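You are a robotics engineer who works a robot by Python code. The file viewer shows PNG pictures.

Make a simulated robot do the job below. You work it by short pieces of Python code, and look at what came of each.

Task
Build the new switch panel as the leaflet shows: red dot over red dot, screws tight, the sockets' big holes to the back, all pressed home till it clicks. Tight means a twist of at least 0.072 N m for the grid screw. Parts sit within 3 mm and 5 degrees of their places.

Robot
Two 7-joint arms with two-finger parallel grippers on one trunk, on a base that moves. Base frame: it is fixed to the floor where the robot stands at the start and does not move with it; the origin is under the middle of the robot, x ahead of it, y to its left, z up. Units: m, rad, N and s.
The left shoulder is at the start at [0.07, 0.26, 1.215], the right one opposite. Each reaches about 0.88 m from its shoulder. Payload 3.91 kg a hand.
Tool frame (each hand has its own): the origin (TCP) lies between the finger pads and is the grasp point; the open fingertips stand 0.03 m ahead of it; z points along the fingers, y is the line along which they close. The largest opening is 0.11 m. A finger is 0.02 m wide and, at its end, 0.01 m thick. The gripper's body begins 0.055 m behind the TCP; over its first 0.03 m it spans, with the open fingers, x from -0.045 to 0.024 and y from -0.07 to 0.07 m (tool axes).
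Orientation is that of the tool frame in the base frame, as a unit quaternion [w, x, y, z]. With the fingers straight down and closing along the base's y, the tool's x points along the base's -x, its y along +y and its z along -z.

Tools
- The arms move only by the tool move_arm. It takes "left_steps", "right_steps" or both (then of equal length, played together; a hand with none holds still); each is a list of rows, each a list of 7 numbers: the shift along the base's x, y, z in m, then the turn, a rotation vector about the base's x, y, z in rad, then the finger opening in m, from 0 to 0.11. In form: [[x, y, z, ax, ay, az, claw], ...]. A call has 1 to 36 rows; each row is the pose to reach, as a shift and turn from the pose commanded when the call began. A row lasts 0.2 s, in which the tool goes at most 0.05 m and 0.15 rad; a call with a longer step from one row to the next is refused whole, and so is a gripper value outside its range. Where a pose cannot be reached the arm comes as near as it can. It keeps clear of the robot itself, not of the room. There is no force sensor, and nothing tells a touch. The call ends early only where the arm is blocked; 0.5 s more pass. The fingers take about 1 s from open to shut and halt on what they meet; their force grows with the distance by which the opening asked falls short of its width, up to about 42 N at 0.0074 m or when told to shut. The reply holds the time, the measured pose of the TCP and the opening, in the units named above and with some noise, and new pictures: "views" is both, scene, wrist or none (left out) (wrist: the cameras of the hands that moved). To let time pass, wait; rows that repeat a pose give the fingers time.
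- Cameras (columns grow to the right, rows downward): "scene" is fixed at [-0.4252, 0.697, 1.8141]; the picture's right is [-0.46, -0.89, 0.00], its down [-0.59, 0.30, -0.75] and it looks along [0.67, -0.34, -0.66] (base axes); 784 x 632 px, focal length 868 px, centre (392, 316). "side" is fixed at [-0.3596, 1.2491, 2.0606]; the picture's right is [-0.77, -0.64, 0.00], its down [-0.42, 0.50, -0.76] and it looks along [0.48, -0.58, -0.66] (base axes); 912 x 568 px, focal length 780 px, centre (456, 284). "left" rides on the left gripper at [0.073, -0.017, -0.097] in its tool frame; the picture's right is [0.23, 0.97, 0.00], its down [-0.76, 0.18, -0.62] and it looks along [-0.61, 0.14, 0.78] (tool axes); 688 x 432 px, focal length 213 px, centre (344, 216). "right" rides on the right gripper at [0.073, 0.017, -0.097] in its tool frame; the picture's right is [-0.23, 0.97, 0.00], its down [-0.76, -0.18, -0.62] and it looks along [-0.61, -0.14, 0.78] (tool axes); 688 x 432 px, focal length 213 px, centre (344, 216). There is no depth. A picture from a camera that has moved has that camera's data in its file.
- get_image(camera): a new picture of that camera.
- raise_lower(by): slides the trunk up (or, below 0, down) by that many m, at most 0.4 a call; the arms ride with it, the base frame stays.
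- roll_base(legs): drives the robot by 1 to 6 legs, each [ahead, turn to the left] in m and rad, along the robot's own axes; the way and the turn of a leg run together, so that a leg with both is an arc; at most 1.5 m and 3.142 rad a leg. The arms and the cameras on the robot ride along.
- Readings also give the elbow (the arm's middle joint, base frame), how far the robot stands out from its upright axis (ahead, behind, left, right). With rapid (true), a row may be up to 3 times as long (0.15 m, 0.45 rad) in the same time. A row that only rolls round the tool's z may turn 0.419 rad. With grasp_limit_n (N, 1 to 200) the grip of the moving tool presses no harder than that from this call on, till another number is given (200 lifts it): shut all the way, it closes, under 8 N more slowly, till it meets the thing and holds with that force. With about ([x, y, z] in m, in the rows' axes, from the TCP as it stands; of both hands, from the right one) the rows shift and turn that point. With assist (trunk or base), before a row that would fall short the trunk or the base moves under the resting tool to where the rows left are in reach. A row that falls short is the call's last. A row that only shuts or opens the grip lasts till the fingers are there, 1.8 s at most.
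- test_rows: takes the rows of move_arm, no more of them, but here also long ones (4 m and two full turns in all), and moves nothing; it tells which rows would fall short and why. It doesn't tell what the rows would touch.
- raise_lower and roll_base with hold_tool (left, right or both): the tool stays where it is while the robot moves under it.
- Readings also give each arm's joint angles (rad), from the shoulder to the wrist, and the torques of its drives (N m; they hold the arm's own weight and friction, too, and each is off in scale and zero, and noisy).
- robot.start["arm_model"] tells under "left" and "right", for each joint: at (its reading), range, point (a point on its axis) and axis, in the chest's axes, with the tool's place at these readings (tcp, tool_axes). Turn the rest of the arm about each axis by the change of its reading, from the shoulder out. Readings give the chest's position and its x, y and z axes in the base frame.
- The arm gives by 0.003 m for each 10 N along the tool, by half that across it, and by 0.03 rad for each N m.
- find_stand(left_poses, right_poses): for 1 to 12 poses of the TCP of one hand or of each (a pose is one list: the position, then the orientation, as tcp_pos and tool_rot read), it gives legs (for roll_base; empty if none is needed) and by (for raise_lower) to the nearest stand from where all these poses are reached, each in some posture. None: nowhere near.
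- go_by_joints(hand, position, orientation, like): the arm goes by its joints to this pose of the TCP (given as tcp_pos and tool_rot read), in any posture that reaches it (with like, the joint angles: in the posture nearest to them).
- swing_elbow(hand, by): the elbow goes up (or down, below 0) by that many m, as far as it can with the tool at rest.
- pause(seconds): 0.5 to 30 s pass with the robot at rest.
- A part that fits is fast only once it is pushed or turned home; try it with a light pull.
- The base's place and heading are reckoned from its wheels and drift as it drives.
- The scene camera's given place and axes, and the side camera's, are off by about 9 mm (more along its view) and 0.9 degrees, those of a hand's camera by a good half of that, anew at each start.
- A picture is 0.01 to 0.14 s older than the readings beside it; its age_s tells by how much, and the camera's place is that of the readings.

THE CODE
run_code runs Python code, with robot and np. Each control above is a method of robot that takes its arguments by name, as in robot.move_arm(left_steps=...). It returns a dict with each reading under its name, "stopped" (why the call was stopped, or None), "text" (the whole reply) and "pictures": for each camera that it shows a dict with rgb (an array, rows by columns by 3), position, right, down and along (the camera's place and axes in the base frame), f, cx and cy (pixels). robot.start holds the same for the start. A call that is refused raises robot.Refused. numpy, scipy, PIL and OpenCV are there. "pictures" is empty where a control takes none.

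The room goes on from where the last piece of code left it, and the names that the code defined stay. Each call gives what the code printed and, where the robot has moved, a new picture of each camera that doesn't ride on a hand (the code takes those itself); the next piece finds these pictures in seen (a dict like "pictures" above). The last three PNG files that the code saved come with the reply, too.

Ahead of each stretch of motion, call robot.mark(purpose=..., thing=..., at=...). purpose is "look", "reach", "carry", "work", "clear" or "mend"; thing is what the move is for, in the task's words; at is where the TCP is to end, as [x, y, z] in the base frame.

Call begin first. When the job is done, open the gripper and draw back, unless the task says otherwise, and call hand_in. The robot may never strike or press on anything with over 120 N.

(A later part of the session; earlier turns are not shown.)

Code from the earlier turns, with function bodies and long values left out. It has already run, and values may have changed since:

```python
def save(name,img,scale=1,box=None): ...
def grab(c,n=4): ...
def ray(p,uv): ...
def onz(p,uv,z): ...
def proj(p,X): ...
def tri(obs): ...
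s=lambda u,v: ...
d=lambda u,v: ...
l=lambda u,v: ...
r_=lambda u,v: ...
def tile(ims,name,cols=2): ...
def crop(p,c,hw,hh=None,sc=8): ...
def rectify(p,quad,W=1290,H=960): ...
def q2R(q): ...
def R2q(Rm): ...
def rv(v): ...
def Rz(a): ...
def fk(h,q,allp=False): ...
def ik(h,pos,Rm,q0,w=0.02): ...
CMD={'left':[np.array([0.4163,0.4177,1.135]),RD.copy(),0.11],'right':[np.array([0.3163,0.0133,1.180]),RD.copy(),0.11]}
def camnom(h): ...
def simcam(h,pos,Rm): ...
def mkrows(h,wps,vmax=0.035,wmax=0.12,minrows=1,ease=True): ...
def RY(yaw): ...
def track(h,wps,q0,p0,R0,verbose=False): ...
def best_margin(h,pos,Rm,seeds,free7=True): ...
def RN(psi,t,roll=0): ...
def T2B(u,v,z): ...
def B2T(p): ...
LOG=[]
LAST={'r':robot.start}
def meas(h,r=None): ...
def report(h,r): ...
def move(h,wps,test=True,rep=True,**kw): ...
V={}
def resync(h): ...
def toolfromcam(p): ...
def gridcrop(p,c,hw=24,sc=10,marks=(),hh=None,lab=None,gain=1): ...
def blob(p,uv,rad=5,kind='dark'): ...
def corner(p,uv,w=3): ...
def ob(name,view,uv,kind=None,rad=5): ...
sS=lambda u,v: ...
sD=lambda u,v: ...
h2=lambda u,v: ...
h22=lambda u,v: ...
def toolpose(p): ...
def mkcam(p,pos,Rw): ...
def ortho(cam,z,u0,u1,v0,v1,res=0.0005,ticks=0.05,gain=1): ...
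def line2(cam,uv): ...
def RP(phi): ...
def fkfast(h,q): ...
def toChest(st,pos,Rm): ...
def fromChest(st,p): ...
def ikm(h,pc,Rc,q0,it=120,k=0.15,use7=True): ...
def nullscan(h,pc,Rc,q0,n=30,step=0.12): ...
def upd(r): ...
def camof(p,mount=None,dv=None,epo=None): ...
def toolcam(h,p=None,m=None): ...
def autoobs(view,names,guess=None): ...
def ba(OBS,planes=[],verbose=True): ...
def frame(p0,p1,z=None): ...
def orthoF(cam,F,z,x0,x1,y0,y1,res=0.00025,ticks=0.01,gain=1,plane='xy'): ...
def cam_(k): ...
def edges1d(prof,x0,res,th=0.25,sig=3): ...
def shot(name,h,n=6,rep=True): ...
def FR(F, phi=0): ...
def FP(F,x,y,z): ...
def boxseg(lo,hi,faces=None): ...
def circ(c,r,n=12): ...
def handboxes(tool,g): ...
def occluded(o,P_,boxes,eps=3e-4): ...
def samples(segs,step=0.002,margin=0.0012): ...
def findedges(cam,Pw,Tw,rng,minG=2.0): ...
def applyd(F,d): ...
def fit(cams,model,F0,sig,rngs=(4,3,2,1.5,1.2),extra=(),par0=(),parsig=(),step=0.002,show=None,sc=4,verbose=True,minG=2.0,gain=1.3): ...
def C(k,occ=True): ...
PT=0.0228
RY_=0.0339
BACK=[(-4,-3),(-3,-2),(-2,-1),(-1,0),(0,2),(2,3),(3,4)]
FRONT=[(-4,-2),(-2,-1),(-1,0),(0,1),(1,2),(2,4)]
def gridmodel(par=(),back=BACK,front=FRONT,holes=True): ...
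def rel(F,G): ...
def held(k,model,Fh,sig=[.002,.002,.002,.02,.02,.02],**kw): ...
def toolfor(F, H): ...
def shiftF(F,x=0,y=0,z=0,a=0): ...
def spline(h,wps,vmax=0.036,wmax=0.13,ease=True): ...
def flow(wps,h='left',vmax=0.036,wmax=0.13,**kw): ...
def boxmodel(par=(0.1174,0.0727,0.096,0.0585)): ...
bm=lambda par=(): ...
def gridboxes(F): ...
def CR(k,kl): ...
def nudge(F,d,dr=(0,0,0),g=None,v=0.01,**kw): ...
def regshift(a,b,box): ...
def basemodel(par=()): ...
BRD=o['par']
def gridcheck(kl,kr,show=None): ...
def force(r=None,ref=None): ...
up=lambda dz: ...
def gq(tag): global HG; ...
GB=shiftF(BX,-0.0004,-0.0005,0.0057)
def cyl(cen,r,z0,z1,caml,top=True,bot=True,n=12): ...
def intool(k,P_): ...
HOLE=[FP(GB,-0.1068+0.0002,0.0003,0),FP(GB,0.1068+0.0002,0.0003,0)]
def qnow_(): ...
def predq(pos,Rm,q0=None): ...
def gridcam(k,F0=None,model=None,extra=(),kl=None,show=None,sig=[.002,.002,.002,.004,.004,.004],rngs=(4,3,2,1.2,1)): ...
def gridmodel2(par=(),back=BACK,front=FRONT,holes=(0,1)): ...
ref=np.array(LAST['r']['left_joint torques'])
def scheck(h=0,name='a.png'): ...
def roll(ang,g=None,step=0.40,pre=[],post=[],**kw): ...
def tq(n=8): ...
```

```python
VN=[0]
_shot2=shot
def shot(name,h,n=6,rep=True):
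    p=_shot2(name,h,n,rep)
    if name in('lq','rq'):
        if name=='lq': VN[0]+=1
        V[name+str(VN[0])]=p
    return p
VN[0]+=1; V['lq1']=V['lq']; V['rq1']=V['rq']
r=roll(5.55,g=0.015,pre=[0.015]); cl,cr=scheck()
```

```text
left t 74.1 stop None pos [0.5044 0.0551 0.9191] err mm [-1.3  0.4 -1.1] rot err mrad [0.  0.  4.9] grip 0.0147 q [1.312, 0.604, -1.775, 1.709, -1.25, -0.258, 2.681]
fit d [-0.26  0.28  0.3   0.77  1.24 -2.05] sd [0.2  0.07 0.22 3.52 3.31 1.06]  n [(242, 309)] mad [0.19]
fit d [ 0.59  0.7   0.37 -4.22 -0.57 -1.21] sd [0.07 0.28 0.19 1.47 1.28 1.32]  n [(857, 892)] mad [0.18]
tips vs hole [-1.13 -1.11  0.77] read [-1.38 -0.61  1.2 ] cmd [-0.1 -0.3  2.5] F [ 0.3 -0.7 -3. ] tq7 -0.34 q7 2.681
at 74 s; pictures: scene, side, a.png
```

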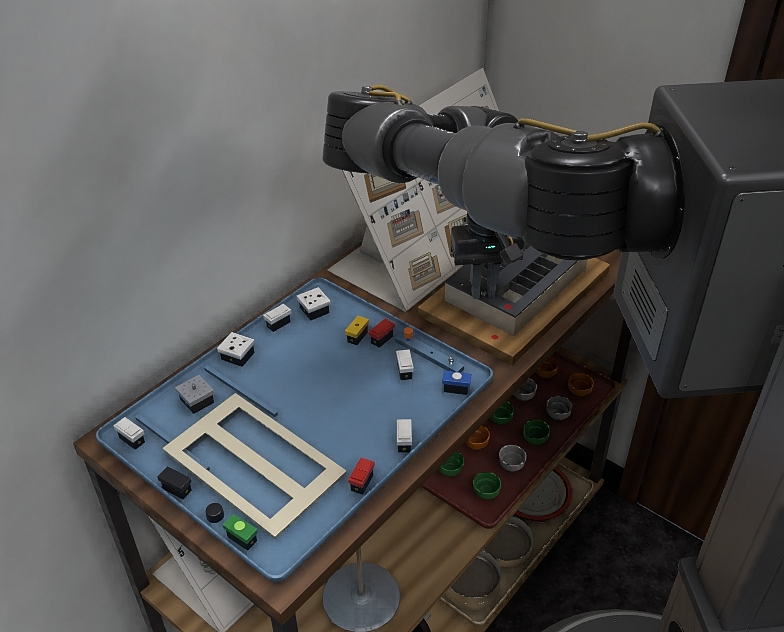

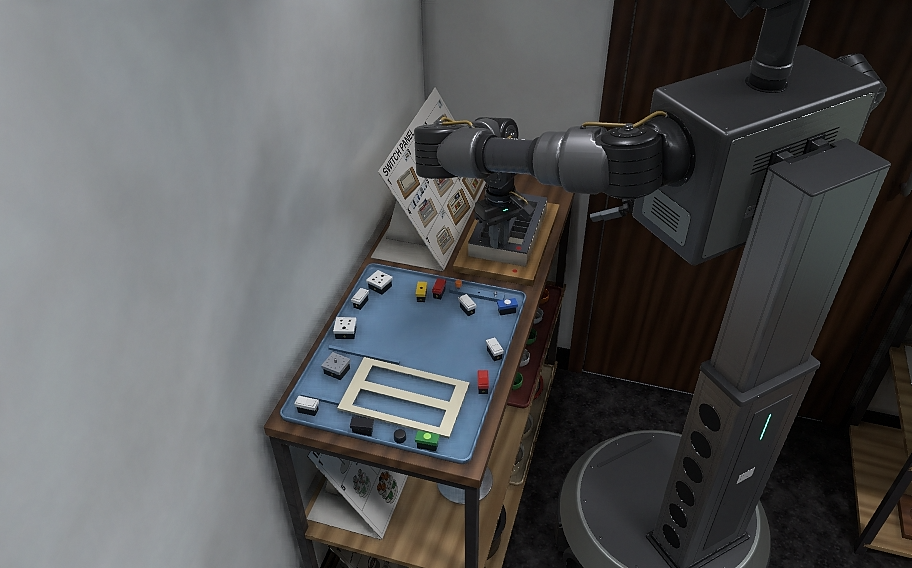

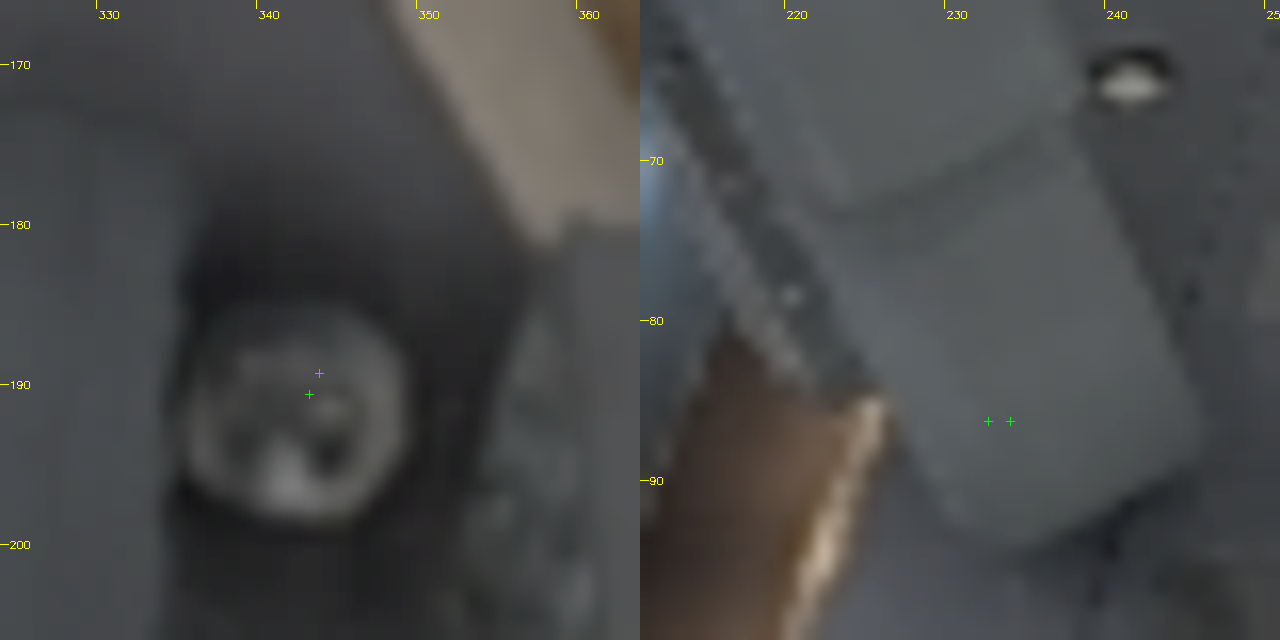

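```python
GOFF=np.array([-0.0004,-0.0005,0.0057])
def fullmodel(par=(),back=BACK,front=FRONT,holes=(),extraboxes=()):
    segs=[];I3=(np.zeros(3),np.eye(3))
    for row,yc in((back,RY_),(front,-RY_)):
        for a,b in row:
            segs+=boxseg((a*PT+.0011,yc-.0195,0),(b*PT-.0011,yc+.0195,0),'top')+boxseg((a*PT+.0011,yc-.0195,-.0182),(b*PT-.0011,yc+.0195,0),'bot')
    segs+=circ((-.1068,-.0499,0),.0061,24)*3+circ((-.1068,.045,0),.004)
    for i in holes: segs+=circ(((-.1068,.1068)[i],0,0),.0029)*2
    segs+=boxseg((-.1175,-.0726,-.0043),(.1175,.0726,0),'top')
    x0,x1,y0,y1,zb,zt=BRD; a,b=.1176,.0728; o=-GOFF
    bs=boxseg((-a,-b,zb),(a,b,-0.002),'vert')+boxseg((-a,-b,zb),(a,b,0),'bot')+boxseg((x0,y0,zt),(x1,y1,zb),'top')+circ((-.140,-.0499,zb),.006,24)*2
    segs+=[(p_+o,q_+o) for p_,q_ in bs]
    bx=[((-.1175,-.0726,zb+o[2]),(-4*PT+.0011,.0726,0)),((4*PT-.0011,-.0726,zb+o[2]),(.1175,.0726,0)),((-.1175,-.0726,zb+o[2]),(.1175,-RY_-.0195,0)),((-.1175,RY_+.0195,zb+o[2]),(.1175,.0726,0)),((-.1,-RY_+.0195,-.0182),(.1,RY_-.0195,0))]
    for row,yc in((BACK,RY_),(FRONT,-RY_)):
        for k in sorted({k for ab in row for k in ab})[1:-1]: bx.append(((k*PT-.0011,yc-.02,-.0182),(k*PT+.0011,yc+.02,0)))
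    bx.append((np.array((x0,y0,zt))+o,np.array((x1,y1,zb))+o))
    return segs,bx+list(extraboxes)
_mc={}
def cached(fn,**kw):
    m=fn(**kw); return lambda par=():m
FM=cached(fullmodel)
for k in['l15','l20','lq1','lq2']:
    c=gridcam(k,model=FM,rngs=(3,2.5,2,1.5,1.2,1),show='m_%s.png'%k); a,Ra=c['tool']; print(k,np.round(GB[1].T@(a-HOLE[0])*1e3-[0,0,30],2))
```

```text
fit d [ 0.11 -0.79  0.1   2.17  0.34 -0.32] sd [0.04 0.03 0.04 0.94 0.41 0.37]  n [(1620, 1950)] mad [0.21]
l15 [107.06 -25.68  33.28]
fit d [  1.33   1.    -1.41 -21.11   0.01   1.48] sd [0.06 0.04 0.13 0.99 1.15 0.39]  n [(897, 946)] mad [0.21]
l20 [-0.3  -1.86 21.7 ]
fit d [-1.09  1.13 -1.02 -0.26 -0.95 -2.03] sd [0.03 0.03 0.04 0.76 0.49 0.38]  n [(1351, 1668)] mad [0.19]
lq1 [ 0.67 -2.04  4.24]
fit d [  0.11   0.51  -3.05 -20.49   1.62  -2.69] sd [0.05 0.03 0.1  0.85 0.8  0.33]  n [(849, 886)] mad [0.19]
lq2 [-1.54 -2.11  4.05]
at 74 s; pictures: m_l20.png, m_lq1.png, m_lq2.png
```

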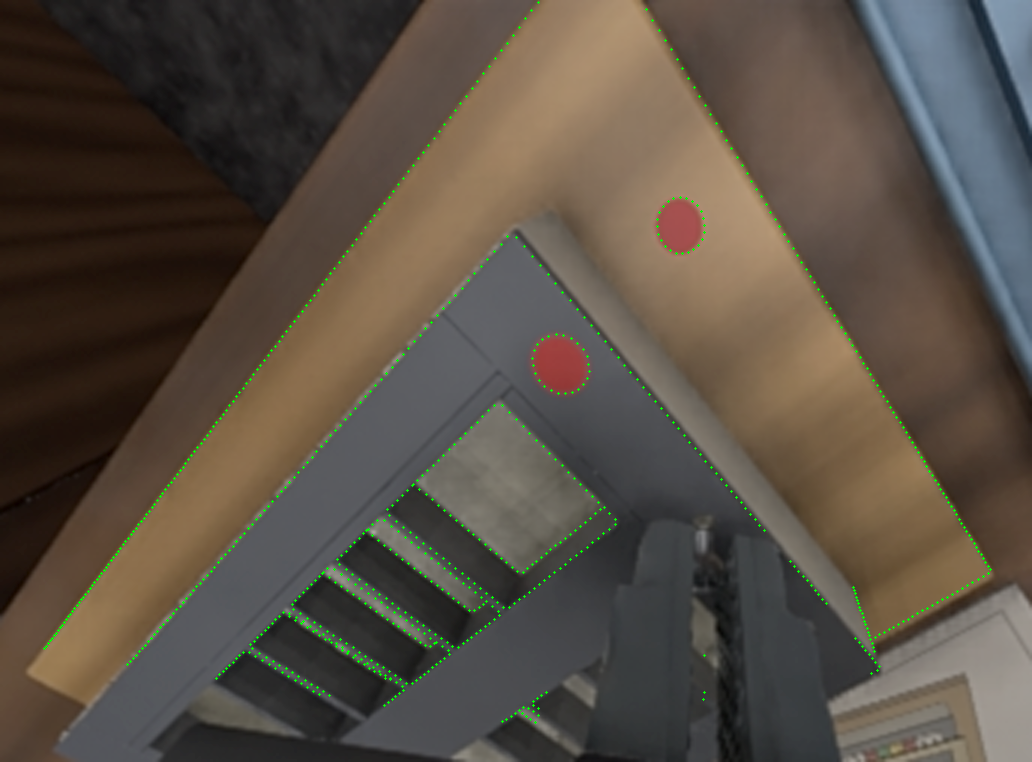

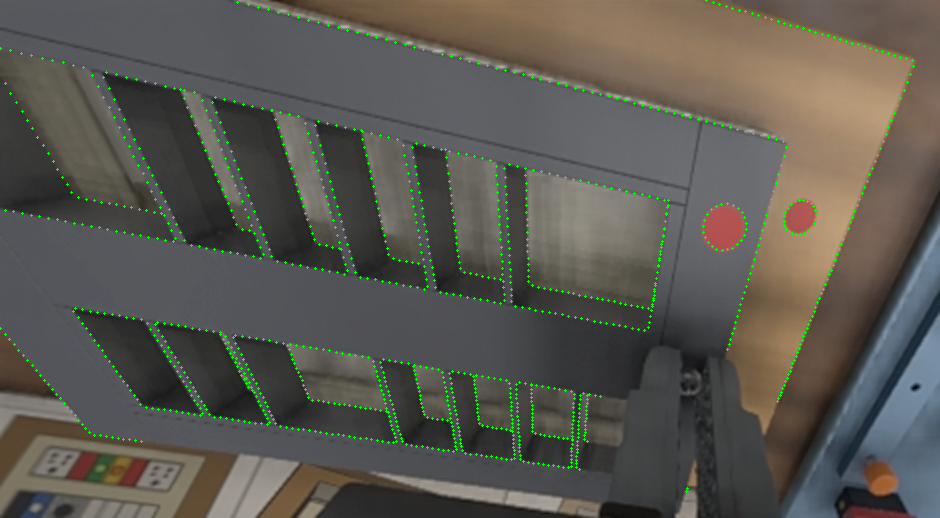

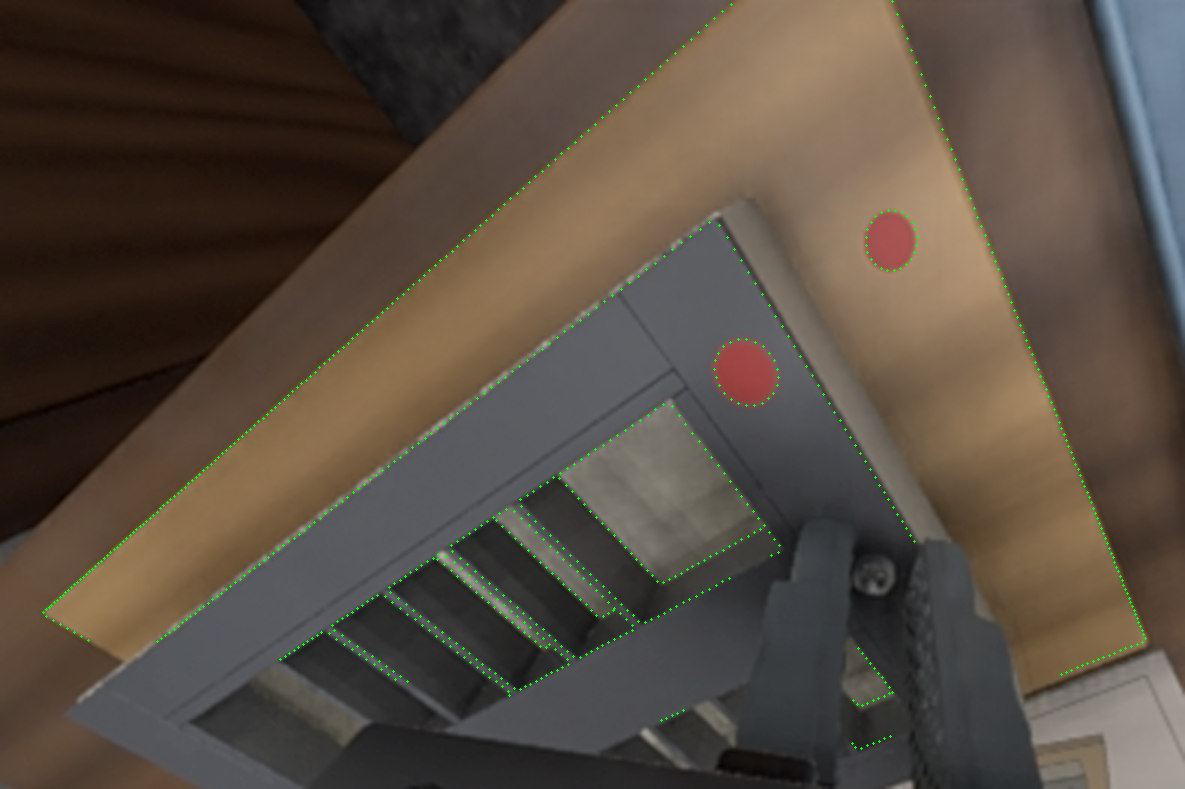

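```python
def gridmodel3(par=(),back=BACK,front=FRONT,holes=()):
    segs=[]
    for row,yc in((back,RY_),(front,-RY_)):
        for a,b in row:
            segs+=boxseg((a*PT+.0011,yc-.0195,0),(b*PT-.0011,yc+.0195,0),'top')+boxseg((a*PT+.0011,yc-.0195,-.0182),(b*PT-.0011,yc+.0195,0),'bot')
    segs+=circ((-.1068,-.0499,0),.0061,24)*3+circ((-.1068,.045,0),.004)
    for i in holes: segs+=circ(((-.1068,.1068)[i],0,0),.0029)*2
    return segs,fullmodel()[1]
GM3=cached(gridmodel3)
def scheck(h=0,name='a.png'):
    shot('lq','left',10,rep=False); shot('rq','right',8)
    cl=gridcam('lq',model=GM3,rngs=(3,2.5,2,1.5,1.2,1),sig=[.002,.002,.002,.002,.002,.003]); cr=gridcam('rq',kl='lq',model=GM3,rngs=(2.5,2,1.5,1.2,1),sig=[.002,.001,.001,.002,.002,.003])
    a,Ra=cl['tool']; mk=[a+Ra@np.array([0,0,z]) for z in(0.03,)]
    print('tips vs hole',np.round(GB[1].T@(mk[0]-HOLE[h])*1e3,2),'read',np.round(GB[1].T@(V['lq']['tp'][0]-HOLE[h])*1e3-[0,0,30],2),'cmd',np.round(GB[1].T@(CMD['left'][0]-HOLE[h])*1e3-[0,0,30],2),'F',force(ref=ref),'tq7',LAST['r']['left_joint torques'][6],'q7',LAST['r']['left_joint angles'][6])
    ax=[HOLE[h]+[0,0,z] for z in(0,0.005,0.01)]
    tile([gridcrop(V['lq'],(344,186),20,16,[proj(cl,m) for m in ax],gain=1.5),gridcrop(V['rq'],proj(cr,HOLE[h]+[0,0,0.004]),20,16,[proj(cr,m) for m in ax],gain=1.5)],name)
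    return cl,cr
r=roll(-5.55,g=0.0,pre=[0.0]); cl,cr=scheck()
```

```text
left t 78.0 stop None pos [0.5044 0.055  0.9198] err mm [-1.3  0.3 -0.4] rot err mrad [-3.9 -0.7 -4.2] grip 0.0079 q [1.567, 0.497, -2.255, 1.754, -0.89, -0.119, -2.747]
fit d [-0.33  1.24 -1.13 -1.33 -4.01 -4.11] sd [0.05 0.04 0.07 0.72 0.7  0.41]  n [(1076, 1127)] mad [0.15]
fit d [ 0.64  0.73  0.4  -3.28 -0.18 -1.6 ] sd [0.07 0.23 0.16 1.07 0.97 1.11]  n [(1105, 1145)] mad [0.16]
tips vs hole [ 0.41 -2.68  3.76] read [-0.06 -0.97  2.21] cmd [-0.1 -0.3  2.5] F [-1.4 -2.8 -3.6] tq7 -0.4 q7 -2.747
at 78 s; pictures: scene, side, a.png
```

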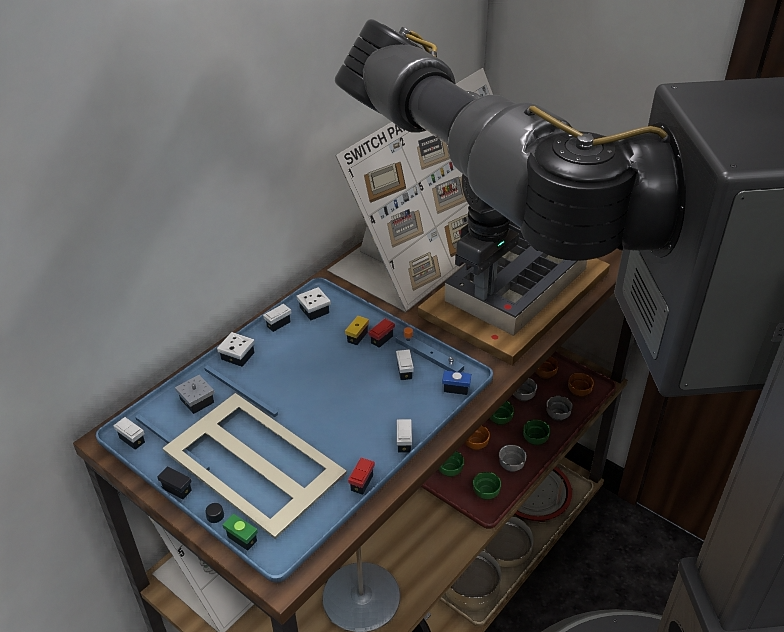

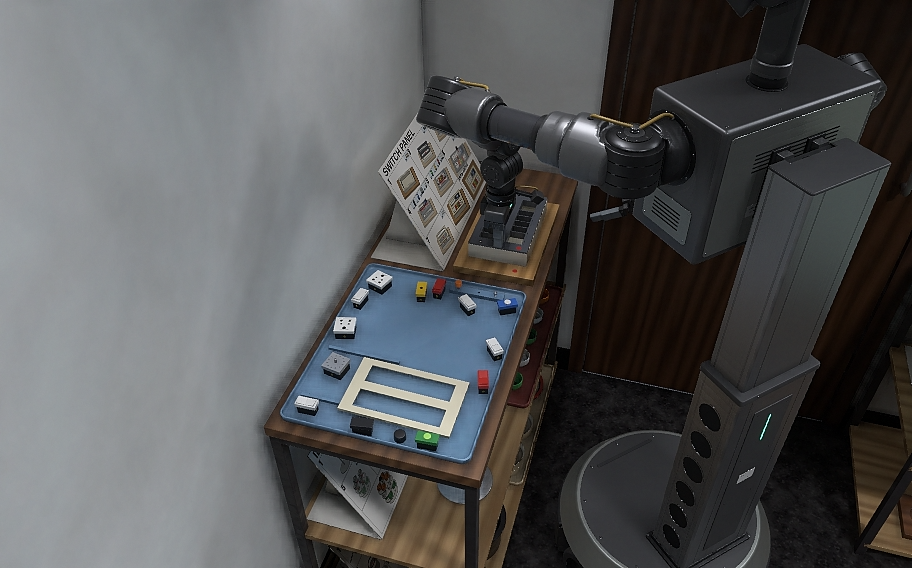

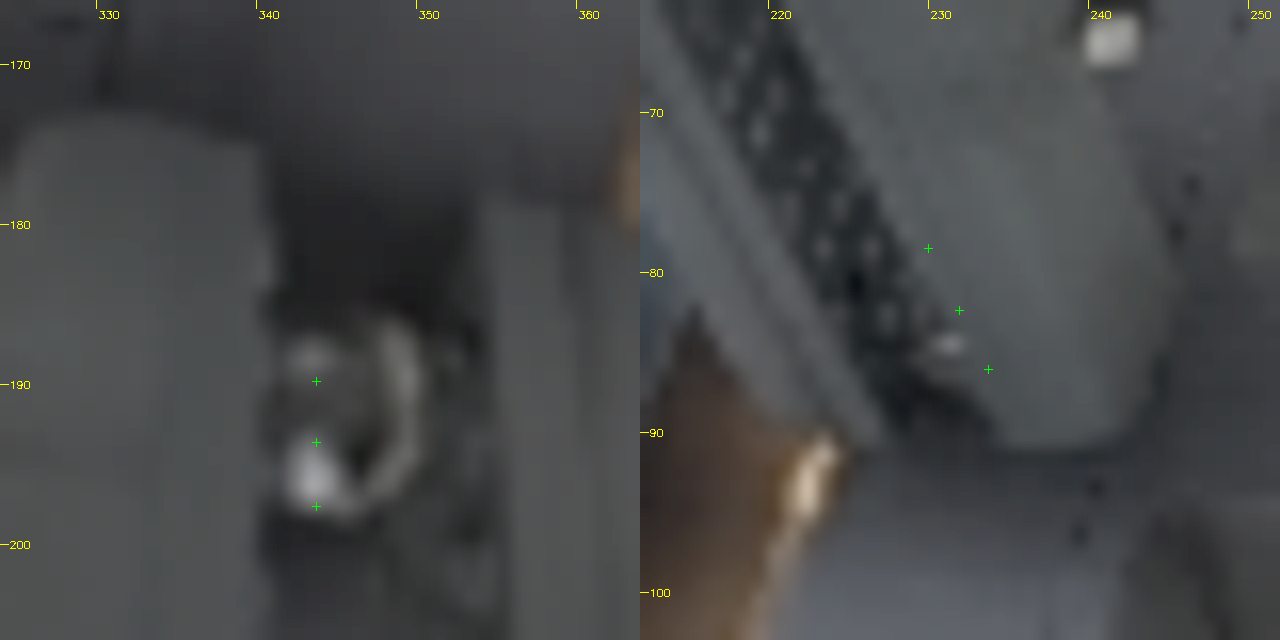

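```python
T1=tq(8); print(T1[:,6],T1[:,6].mean())
p,Rm,g=CMD['left']; r=move('left',[(p,Rm,0.016)])
T0=tq(6); print(T0[:,6],T0[:,6].mean())
print('earlier',[(round(r['time'],1),r['left_joint torques'][6]) for h,c,r in LOG[-45:-15]])
cl,cr=scheck()
```

```text
[-0.28 -0.35 -0.33 -0.28 -0.34 -0.36 -0.34 -0.35] -0.32875
left t 82.9 stop None pos [0.5069 0.0559 0.9212] err mm [1.2 1.2 1. ] rot err mrad [-3.9 -0.7 -2.3] grip 0.0157 q [1.569, 0.501, -2.255, 1.751, -0.89, -0.117, -2.751]
[-0.33 -0.35 -0.32 -0.35 -0.28 -0.29] -0.32
earlier [(36.8, -0.33), (38.7, -0.41), (39.1, -0.37), (40.2, -0.34), (41.2, -0.31), (41.5, -0.17), (43.1, -0.34), (44.1, -0.29), (46.1, -0.33), (46.9, -0.3), (47.9, -0.53), (48.9, -0.44), (50.0, -0.42), (51.3, -0.34), (51.7, -0.39), (52.2, -0.45), (53.1, -0.41), (54.3, -0.38), (57.8, -0.32), (58.8, -0.38), (59.8, -0.33), (61.3, -0.31), (63.3, -0.34), (64.5, -0.32), (65.8, -0.35), (66.4, -0.43), (68.3, -0.3), (70.2, -0.3), (74.1, -0.34), (78.0, -0.4)]
fit d [-0.33  2.07 -0.01 -0.67 -3.99 -2.59] sd [0.05 0.04 0.07 0.72 0.7  0.39]  n [(1044, 1096)] mad [0.15]
fit d [ 0.64  0.51  0.45 -2.95 -0.83 -1.29] sd [0.06 0.23 0.16 1.05 1.   1.09]  n [(1099, 1140)] mad [0.16]
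tips vs hole [-0.16 -1.59  4.2 ] read [-0.65  0.8   3.76] cmd [-0.1 -0.3  2.5] F [-0.3 -0.4 -1.5] tq7 -0.29 q7 -2.749
at 86 s; pictures: scene, side, a.png
```

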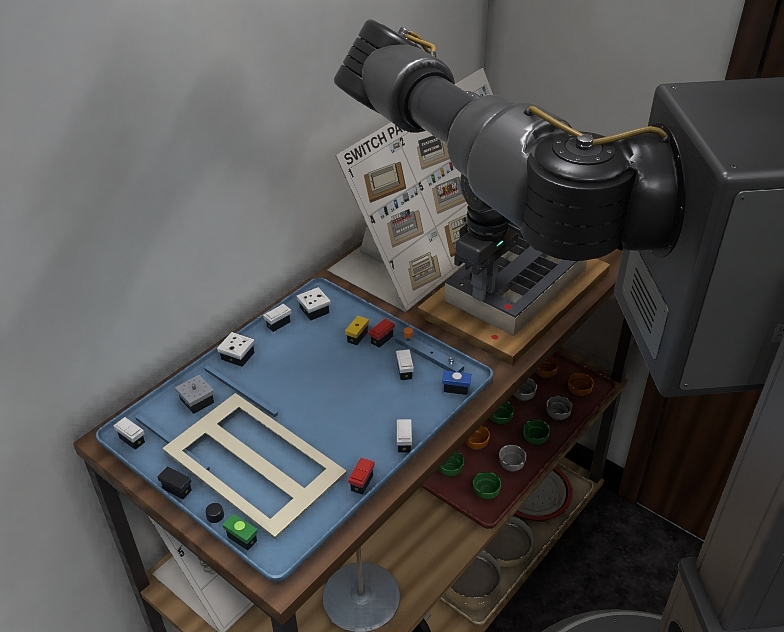

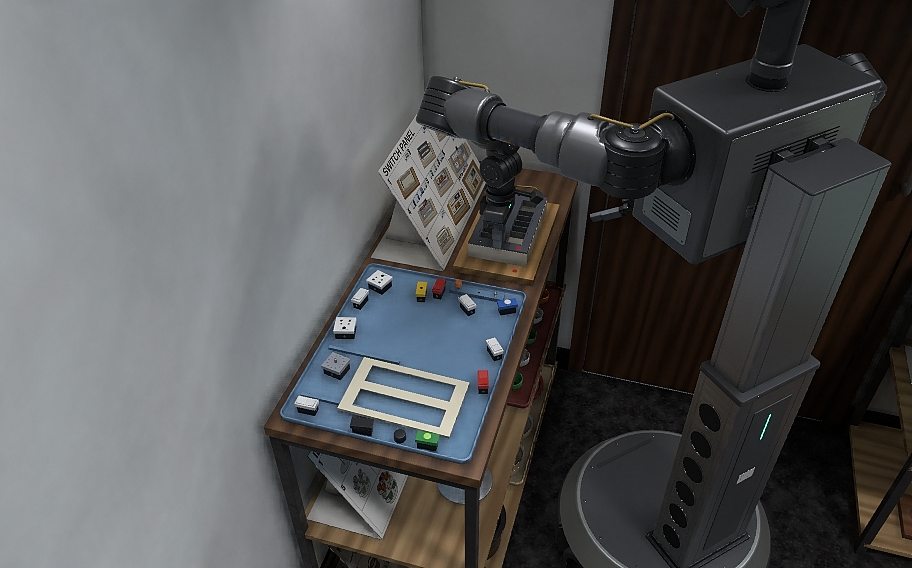

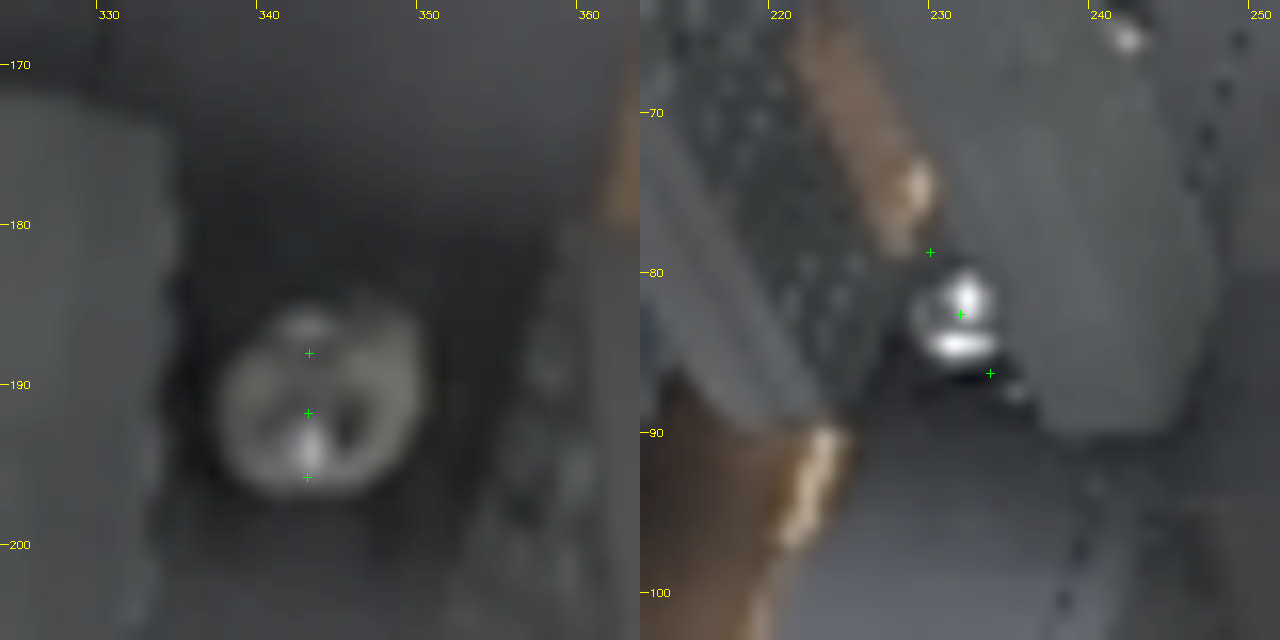

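```python
def onplane(cam,uv,F,axis,val):
    o,d=ray(cam,uv); ol=F[1].T@(o-F[0]); dl=F[1].T@d; return ol+dl*(val-ol[axis])/dl[axis]
for yy in(-0.009,-0.010,-0.011): print(yy,onplane(cr,(240,90.1),GB,1,yy)*1e3,onplane(cr,(222,89.7),GB,1,yy)*1e3)
print('head top',GB[1].T@(tri([(cl,(343.6,191.6)),(cr,(231.9,82.5))])[0]-HOLE[0])*1e3)
save('a.png',gridcrop(V['rq'],(235,70),40,14,gain=1.5))
```

```text
-0.009 [-95.8349  -9.       1.5834] [-118.9241   -9.        1.8926]
-0.01 [-95.2923 -10.       2.3036] [-118.2914  -10.        2.6116]
-0.011 [-94.7498 -11.       3.0238] [-117.6587  -11.        3.3306]
head top [-0.0378 -0.371   5.3418]
at 86 s; pictures: a.png
```

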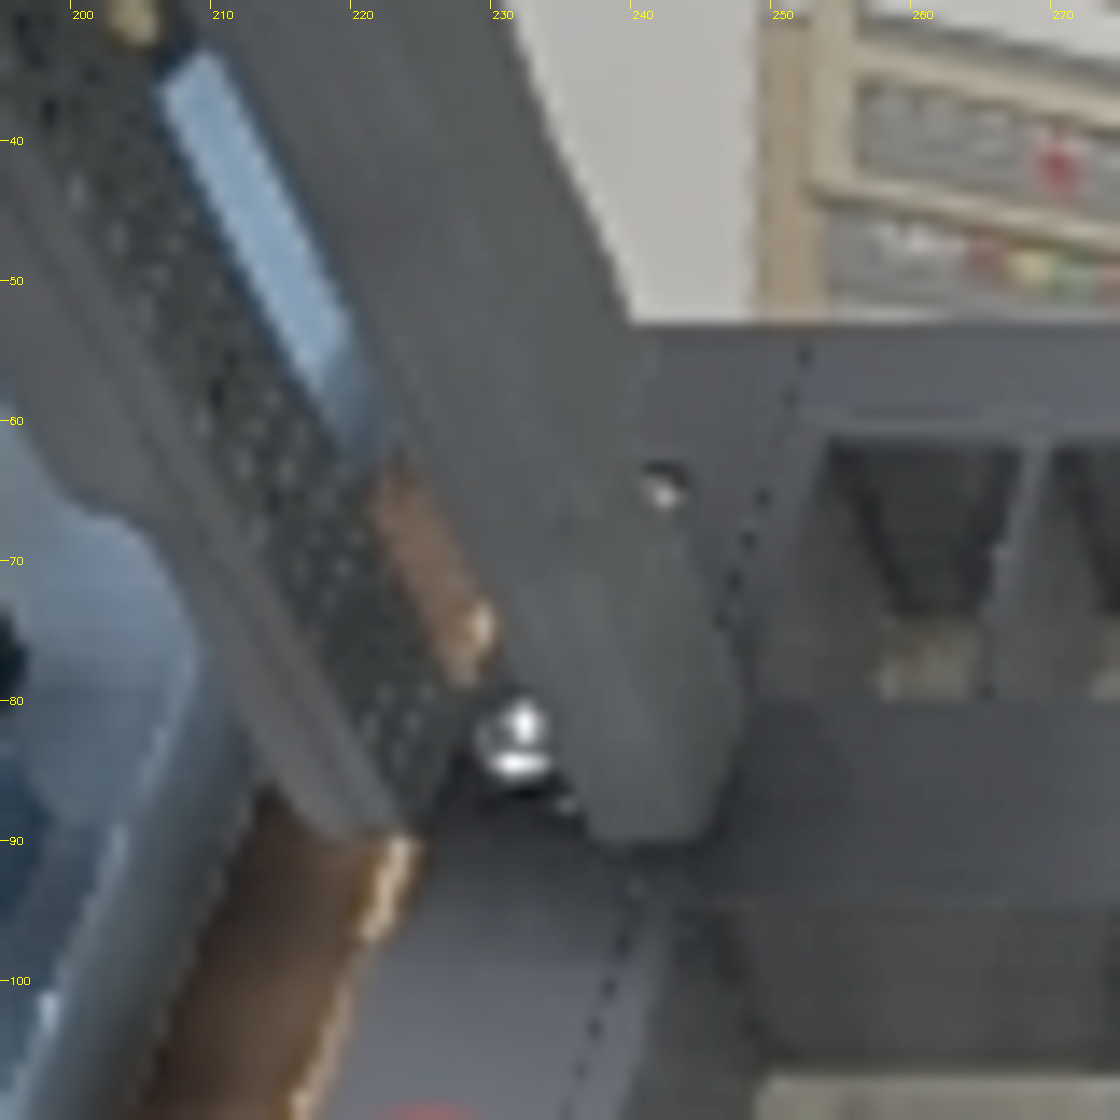

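```python
HEAD=[(V['lq'],V['rq'],cl,cr)]
def stroke(h=0,dz=0,back=5.55,fwd=5.55,dxy=(0,0),gopen=0.016):
    p,Rm,g=CMD['left']; ax=-Rm[:,2]; n=int(np.ceil(back/0.41)); m=int(np.ceil(fwd/0.41))
    d=[float(x) for x in GB[1]@np.array([dxy[0],dxy[1],dz])*1e-3]
    rows=[[0,0,0]+[float(v) for v in ax*back*i/n]+[gopen] for i in range(1,n+1)]
    top=rows[-1][3:6]
    if any(d): rows+=[d+top+[gopen]]
    rows+=[d+top+[0.0]]+[d+[float(v) for v in ax*(back-fwd*i/m)]+[0.0] for i in range(1,m+1)]
    t=robot.test_rows(left_steps=rows)['text']
    if 'every row is in reach' not in t: raise Exception(t)
    r=robot.move_arm(left_steps=rows); CMD['left']=[p+d,rv(ax*(back-fwd))@Rm,0.0]; upd(r); report('left',r); print('tq7',r['left_joint torques'][6])
    r=move('left',[(CMD['left'][0],CMD['left'][1],gopen)])
    cl,cr=scheck(h); HEAD.append((V['lq'],V['rq'],cl,cr))
    showheads(h)
def showheads(h,n=4):
    ims=[orthoF(c,(HOLE[h],GB[1]),0.005,-0.008,0.008,-0.008,0.008,0.00005,ticks=0.002,gain=1.6) for a,b,c,d in HEAD[-n:]]+[orthoF(d,(HOLE[h],GB[1]),0,-0.008,0.008,-0.004,0.012,0.00005,ticks=0.002,gain=1.3,plane='xz') for a,b,c,d in HEAD[-n:]]
    tile(ims,'b.png',len(ims)//2)
stroke(0,-1.0)
```

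```text
left t 92.9 stop None pos [0.5057 0.0547 0.9194] err mm [ 0.  -0.   0.2] rot err mrad [ 0.4 -2.   0.1] grip 0.008 q [1.552, 0.508, -2.227, 1.749, -0.913, -0.127, -2.754]
tq7 -0.37
left t 93.7 stop None pos [0.5061 0.0551 0.9193] err mm [0.4 0.4 0.1] rot err mrad [ 0.4 -2.   0.1] grip 0.0158 q [1.552, 0.506, -2.227, 1.747, -0.913, -0.127, -2.756]
fit d [-0.36  1.44 -1.06 -1.33 -3.88 -2.91] sd [0.05 0.04 0.07 0.72 0.69 0.41]  n [(1043, 1096)] mad [0.15]
fit d [ 0.47  0.56  0.45 -3.1  -0.44 -1.78] sd [0.07 0.24 0.16 1.05 1.01 1.12]  n [(1098, 1140)] mad [0.17]
tips vs hole [-0.05 -1.63  2.94] read [-0.5   0.11  1.46] cmd [-0.1 -0.3  1.5] F [-0.7 -0.3  1. ] tq7 -0.39 q7 -2.756
at 94 s; pictures: scene, side, a.png, b.png
```

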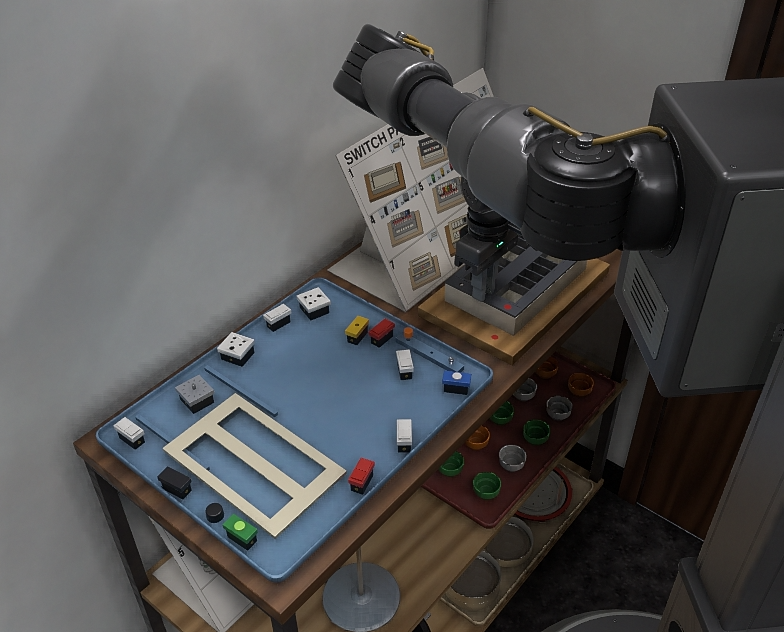

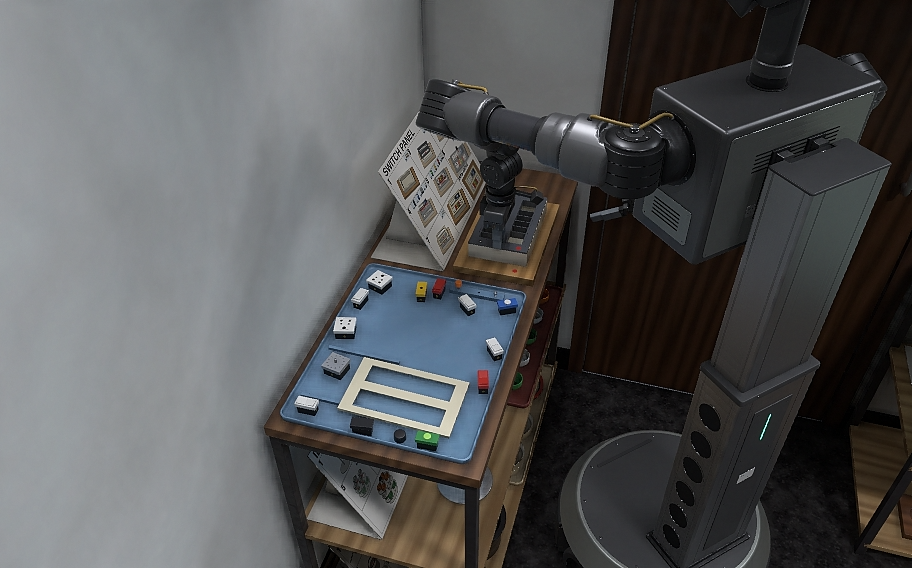

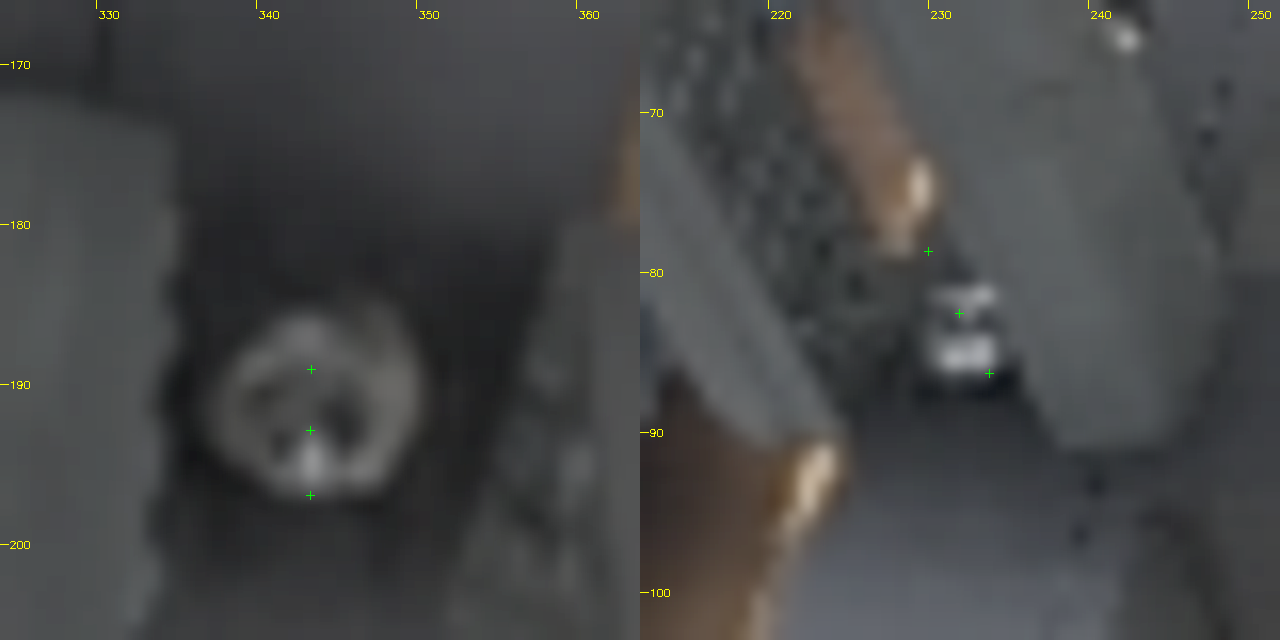

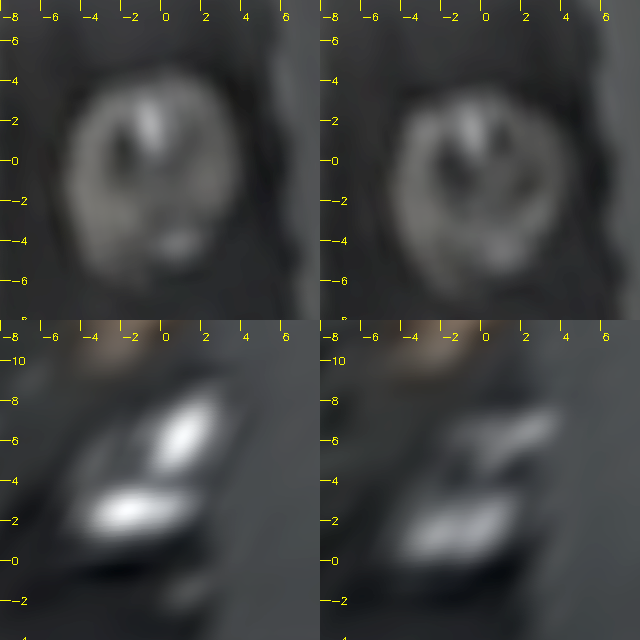

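```python
stroke(0,-0.3)
```

```text
left t 100.8 stop None pos [0.5048 0.0547 0.9182] err mm [-0.9 -0.  -0.7] rot err mrad [-2.  -0.4  2. ] grip 0.0078 q [1.56, 0.51, -2.22, 1.756, -0.925, -0.122, -2.747]
tq7 -0.32
left t 101.5 stop None pos [0.5048 0.0547 0.9182] err mm [-0.9 -0.  -0.7] rot err mrad [ 0.4 -2.  -2.3] grip 0.0156 q [1.56, 0.51, -2.22, 1.756, -0.925, -0.12, -2.749]
fit d [ 0.64  1.77 -1.76  0.24  4.48  0.42] sd [0.1  0.07 0.13 1.27 0.94 0.63]  n [(748, 1101)] mad [0.28]
fit d [ 0.36  0.71  0.54 -3.15 -0.25 -2.86] sd [0.07 0.23 0.16 1.06 0.99 1.12]  n [(1103, 1141)] mad [0.17]
tips vs hole [-1.35 -2.2   2.58] read [-0.73 -0.43  1.3 ] cmd [-0.1 -0.3  1.2] F [-0.6 -0.6 -0.5] tq7 -0.33 q7 -2.749
at 102 s; pictures: scene, side, a.png, b.png
```

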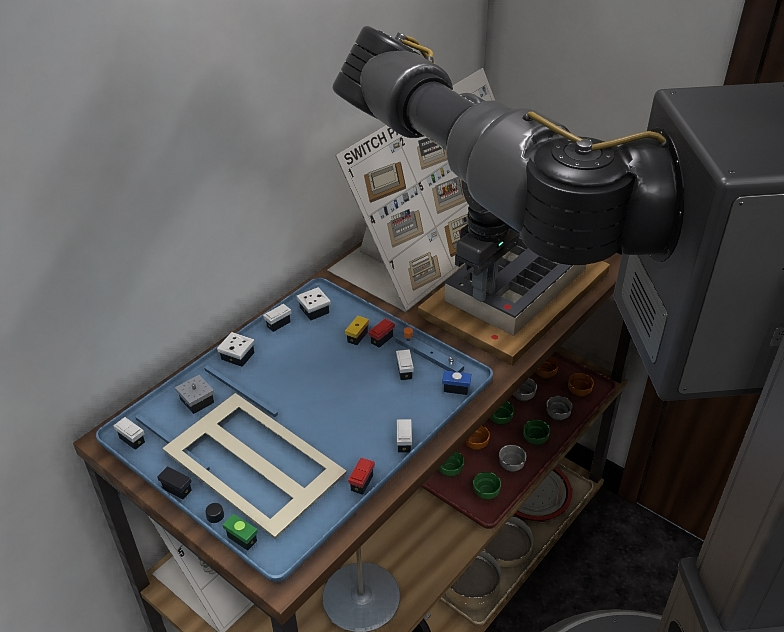

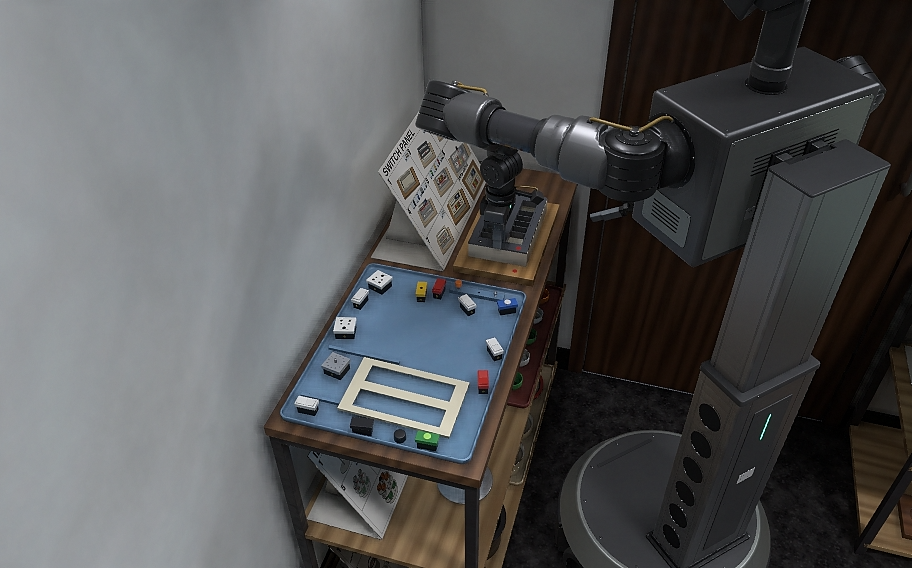

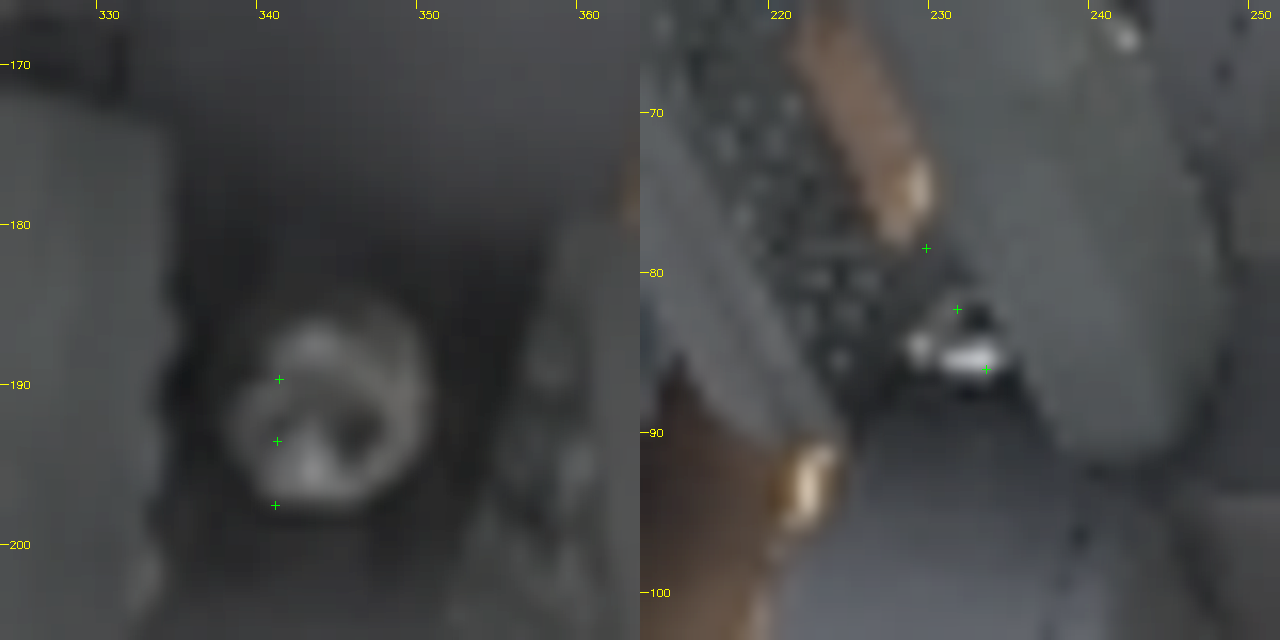

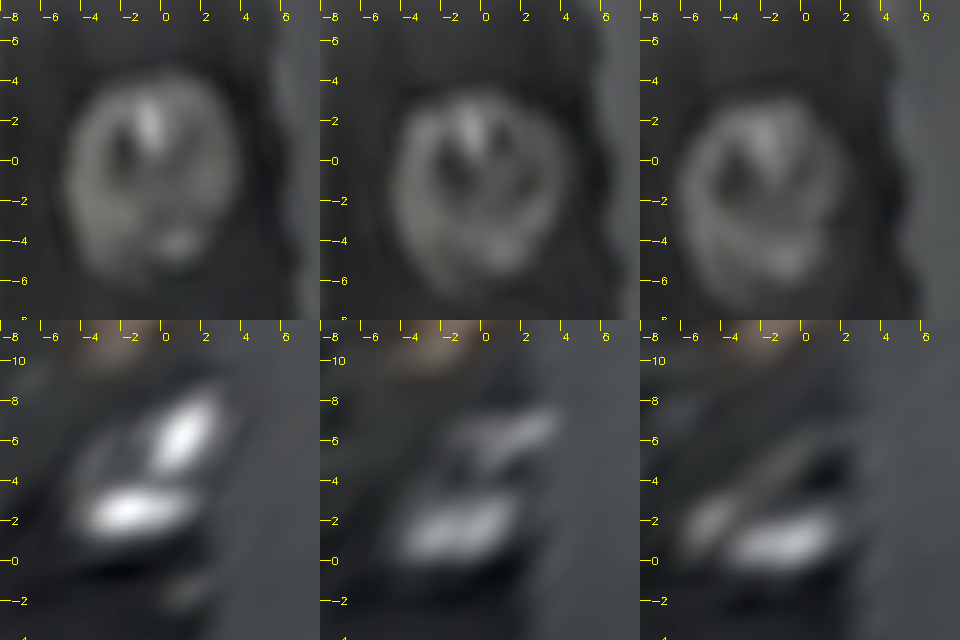

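```python
_gridcam=gridcam
def fitscore(c,model,F,rng=0.7):
    segs,bx=model(); P_,T_,I=samples(segs); Pw=P_@F[1].T+F[0]; vis=~occluded(c['position'],Pw,[(F,lo,hi) for lo,hi in bx]+list(c.get('occ',[])))
    e,n,ok,g=findedges(c,Pw,T_@F[1].T,1.2); d=np.abs(((proj(c,Pw)-e)*n).sum(1)); ok&=vis
    return float((np.exp(-0.5*(d/0.4)**2)*np.clip(g/10,0,1))[ok].sum())
def gridcam(k,model=None,extra=(),kl=None,show=None,sig=[.002,.002,.002,.002,.002,.003],rngs=(2.5,2,1.5,1.2,1),verbose=True,starts=None):
    c=C(k) if kl is None else CR(k,kl); model=model or GM3
    if starts is None:
        if kl is None:
            Ra=c['tool'][1]; starts=[Ra@np.array([x,y,0])*1e-3 for x,y in[(0,0),(1.2,0),(-1.2,0),(0,1.2),(0,-1.2)]]
        else: starts=[np.zeros(3)]
    best=None
    for s_ in starts:
        o=fit([c],model,(GB[0]+s_,GB[1]),sig,rngs=rngs,extra=extra,verbose=False,sc=3); sc_=fitscore(c,model,o['F'])
        if best is None or sc_>best[0]: best=(sc_,o)
    o=best[1]; F=o['F']
    if verbose: print(k,'grid seen at',np.round(np.r_[rel(F,GB)],2),'score',round(best[0]))
    if show: tile(o['ims'],show,1)
    Rc=GB[1]@F[1].T; tr=lambda P_:Rc@(P_-F[0])+GB[0]
    c2=dict(c); c2['position']=tr(c['position'])
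    for a in('right','down','along'): c2[a]=Rc@c[a]
    c2['tool']=(tr(c['tool'][0]),Rc@c['tool'][1]); c2['occ']=handboxes(c2['tool'],V[k]['grip']); c2['score']=best[0]
    return c2
a_,b_,c_,d_=HEAD[-1]; HEAD[-1]=(a_,b_,gridcam('lq'),d_)
stroke(0,0,back=2.62,fwd=2.62)
```

```text
lq grid seen at [-1.37  1.49 -1.23 -1.49 -3.71 -4.38] score 821
left t 105.6 stop None pos [0.5049 0.0549 0.9182] err mm [-0.8  0.2 -0.7] rot err mrad [-3.6 -2.7  2. ] grip 0.0079 q [1.543, 0.513, -2.211, 1.744, -0.923, -0.131, -2.759]
tq7 -0.32
left t 106.4 stop None pos [0.5056 0.0569 0.9182] err mm [-0.1  2.2 -0.7] rot err mrad [-3.6 -2.7  2. ] grip 0.0155 q [1.543, 0.515, -2.211, 1.744, -0.925, -0.129, -2.763]
lq grid seen at [-0.6   1.26 -1.46 -1.95 -4.04 -3.17] score 819
rq grid seen at [ 0.29  0.75  0.39 -2.83 -0.03 -2.84] score 856
tips vs hole [-0.24 -1.3   2.94] read [-0.95  0.37  1.06] cmd [-0.1 -0.3  1.2] F [-0.9 -0.2  0.4] tq7 -0.3 q7 -2.763
at 106 s; pictures: scene, side, a.png, b.png
```

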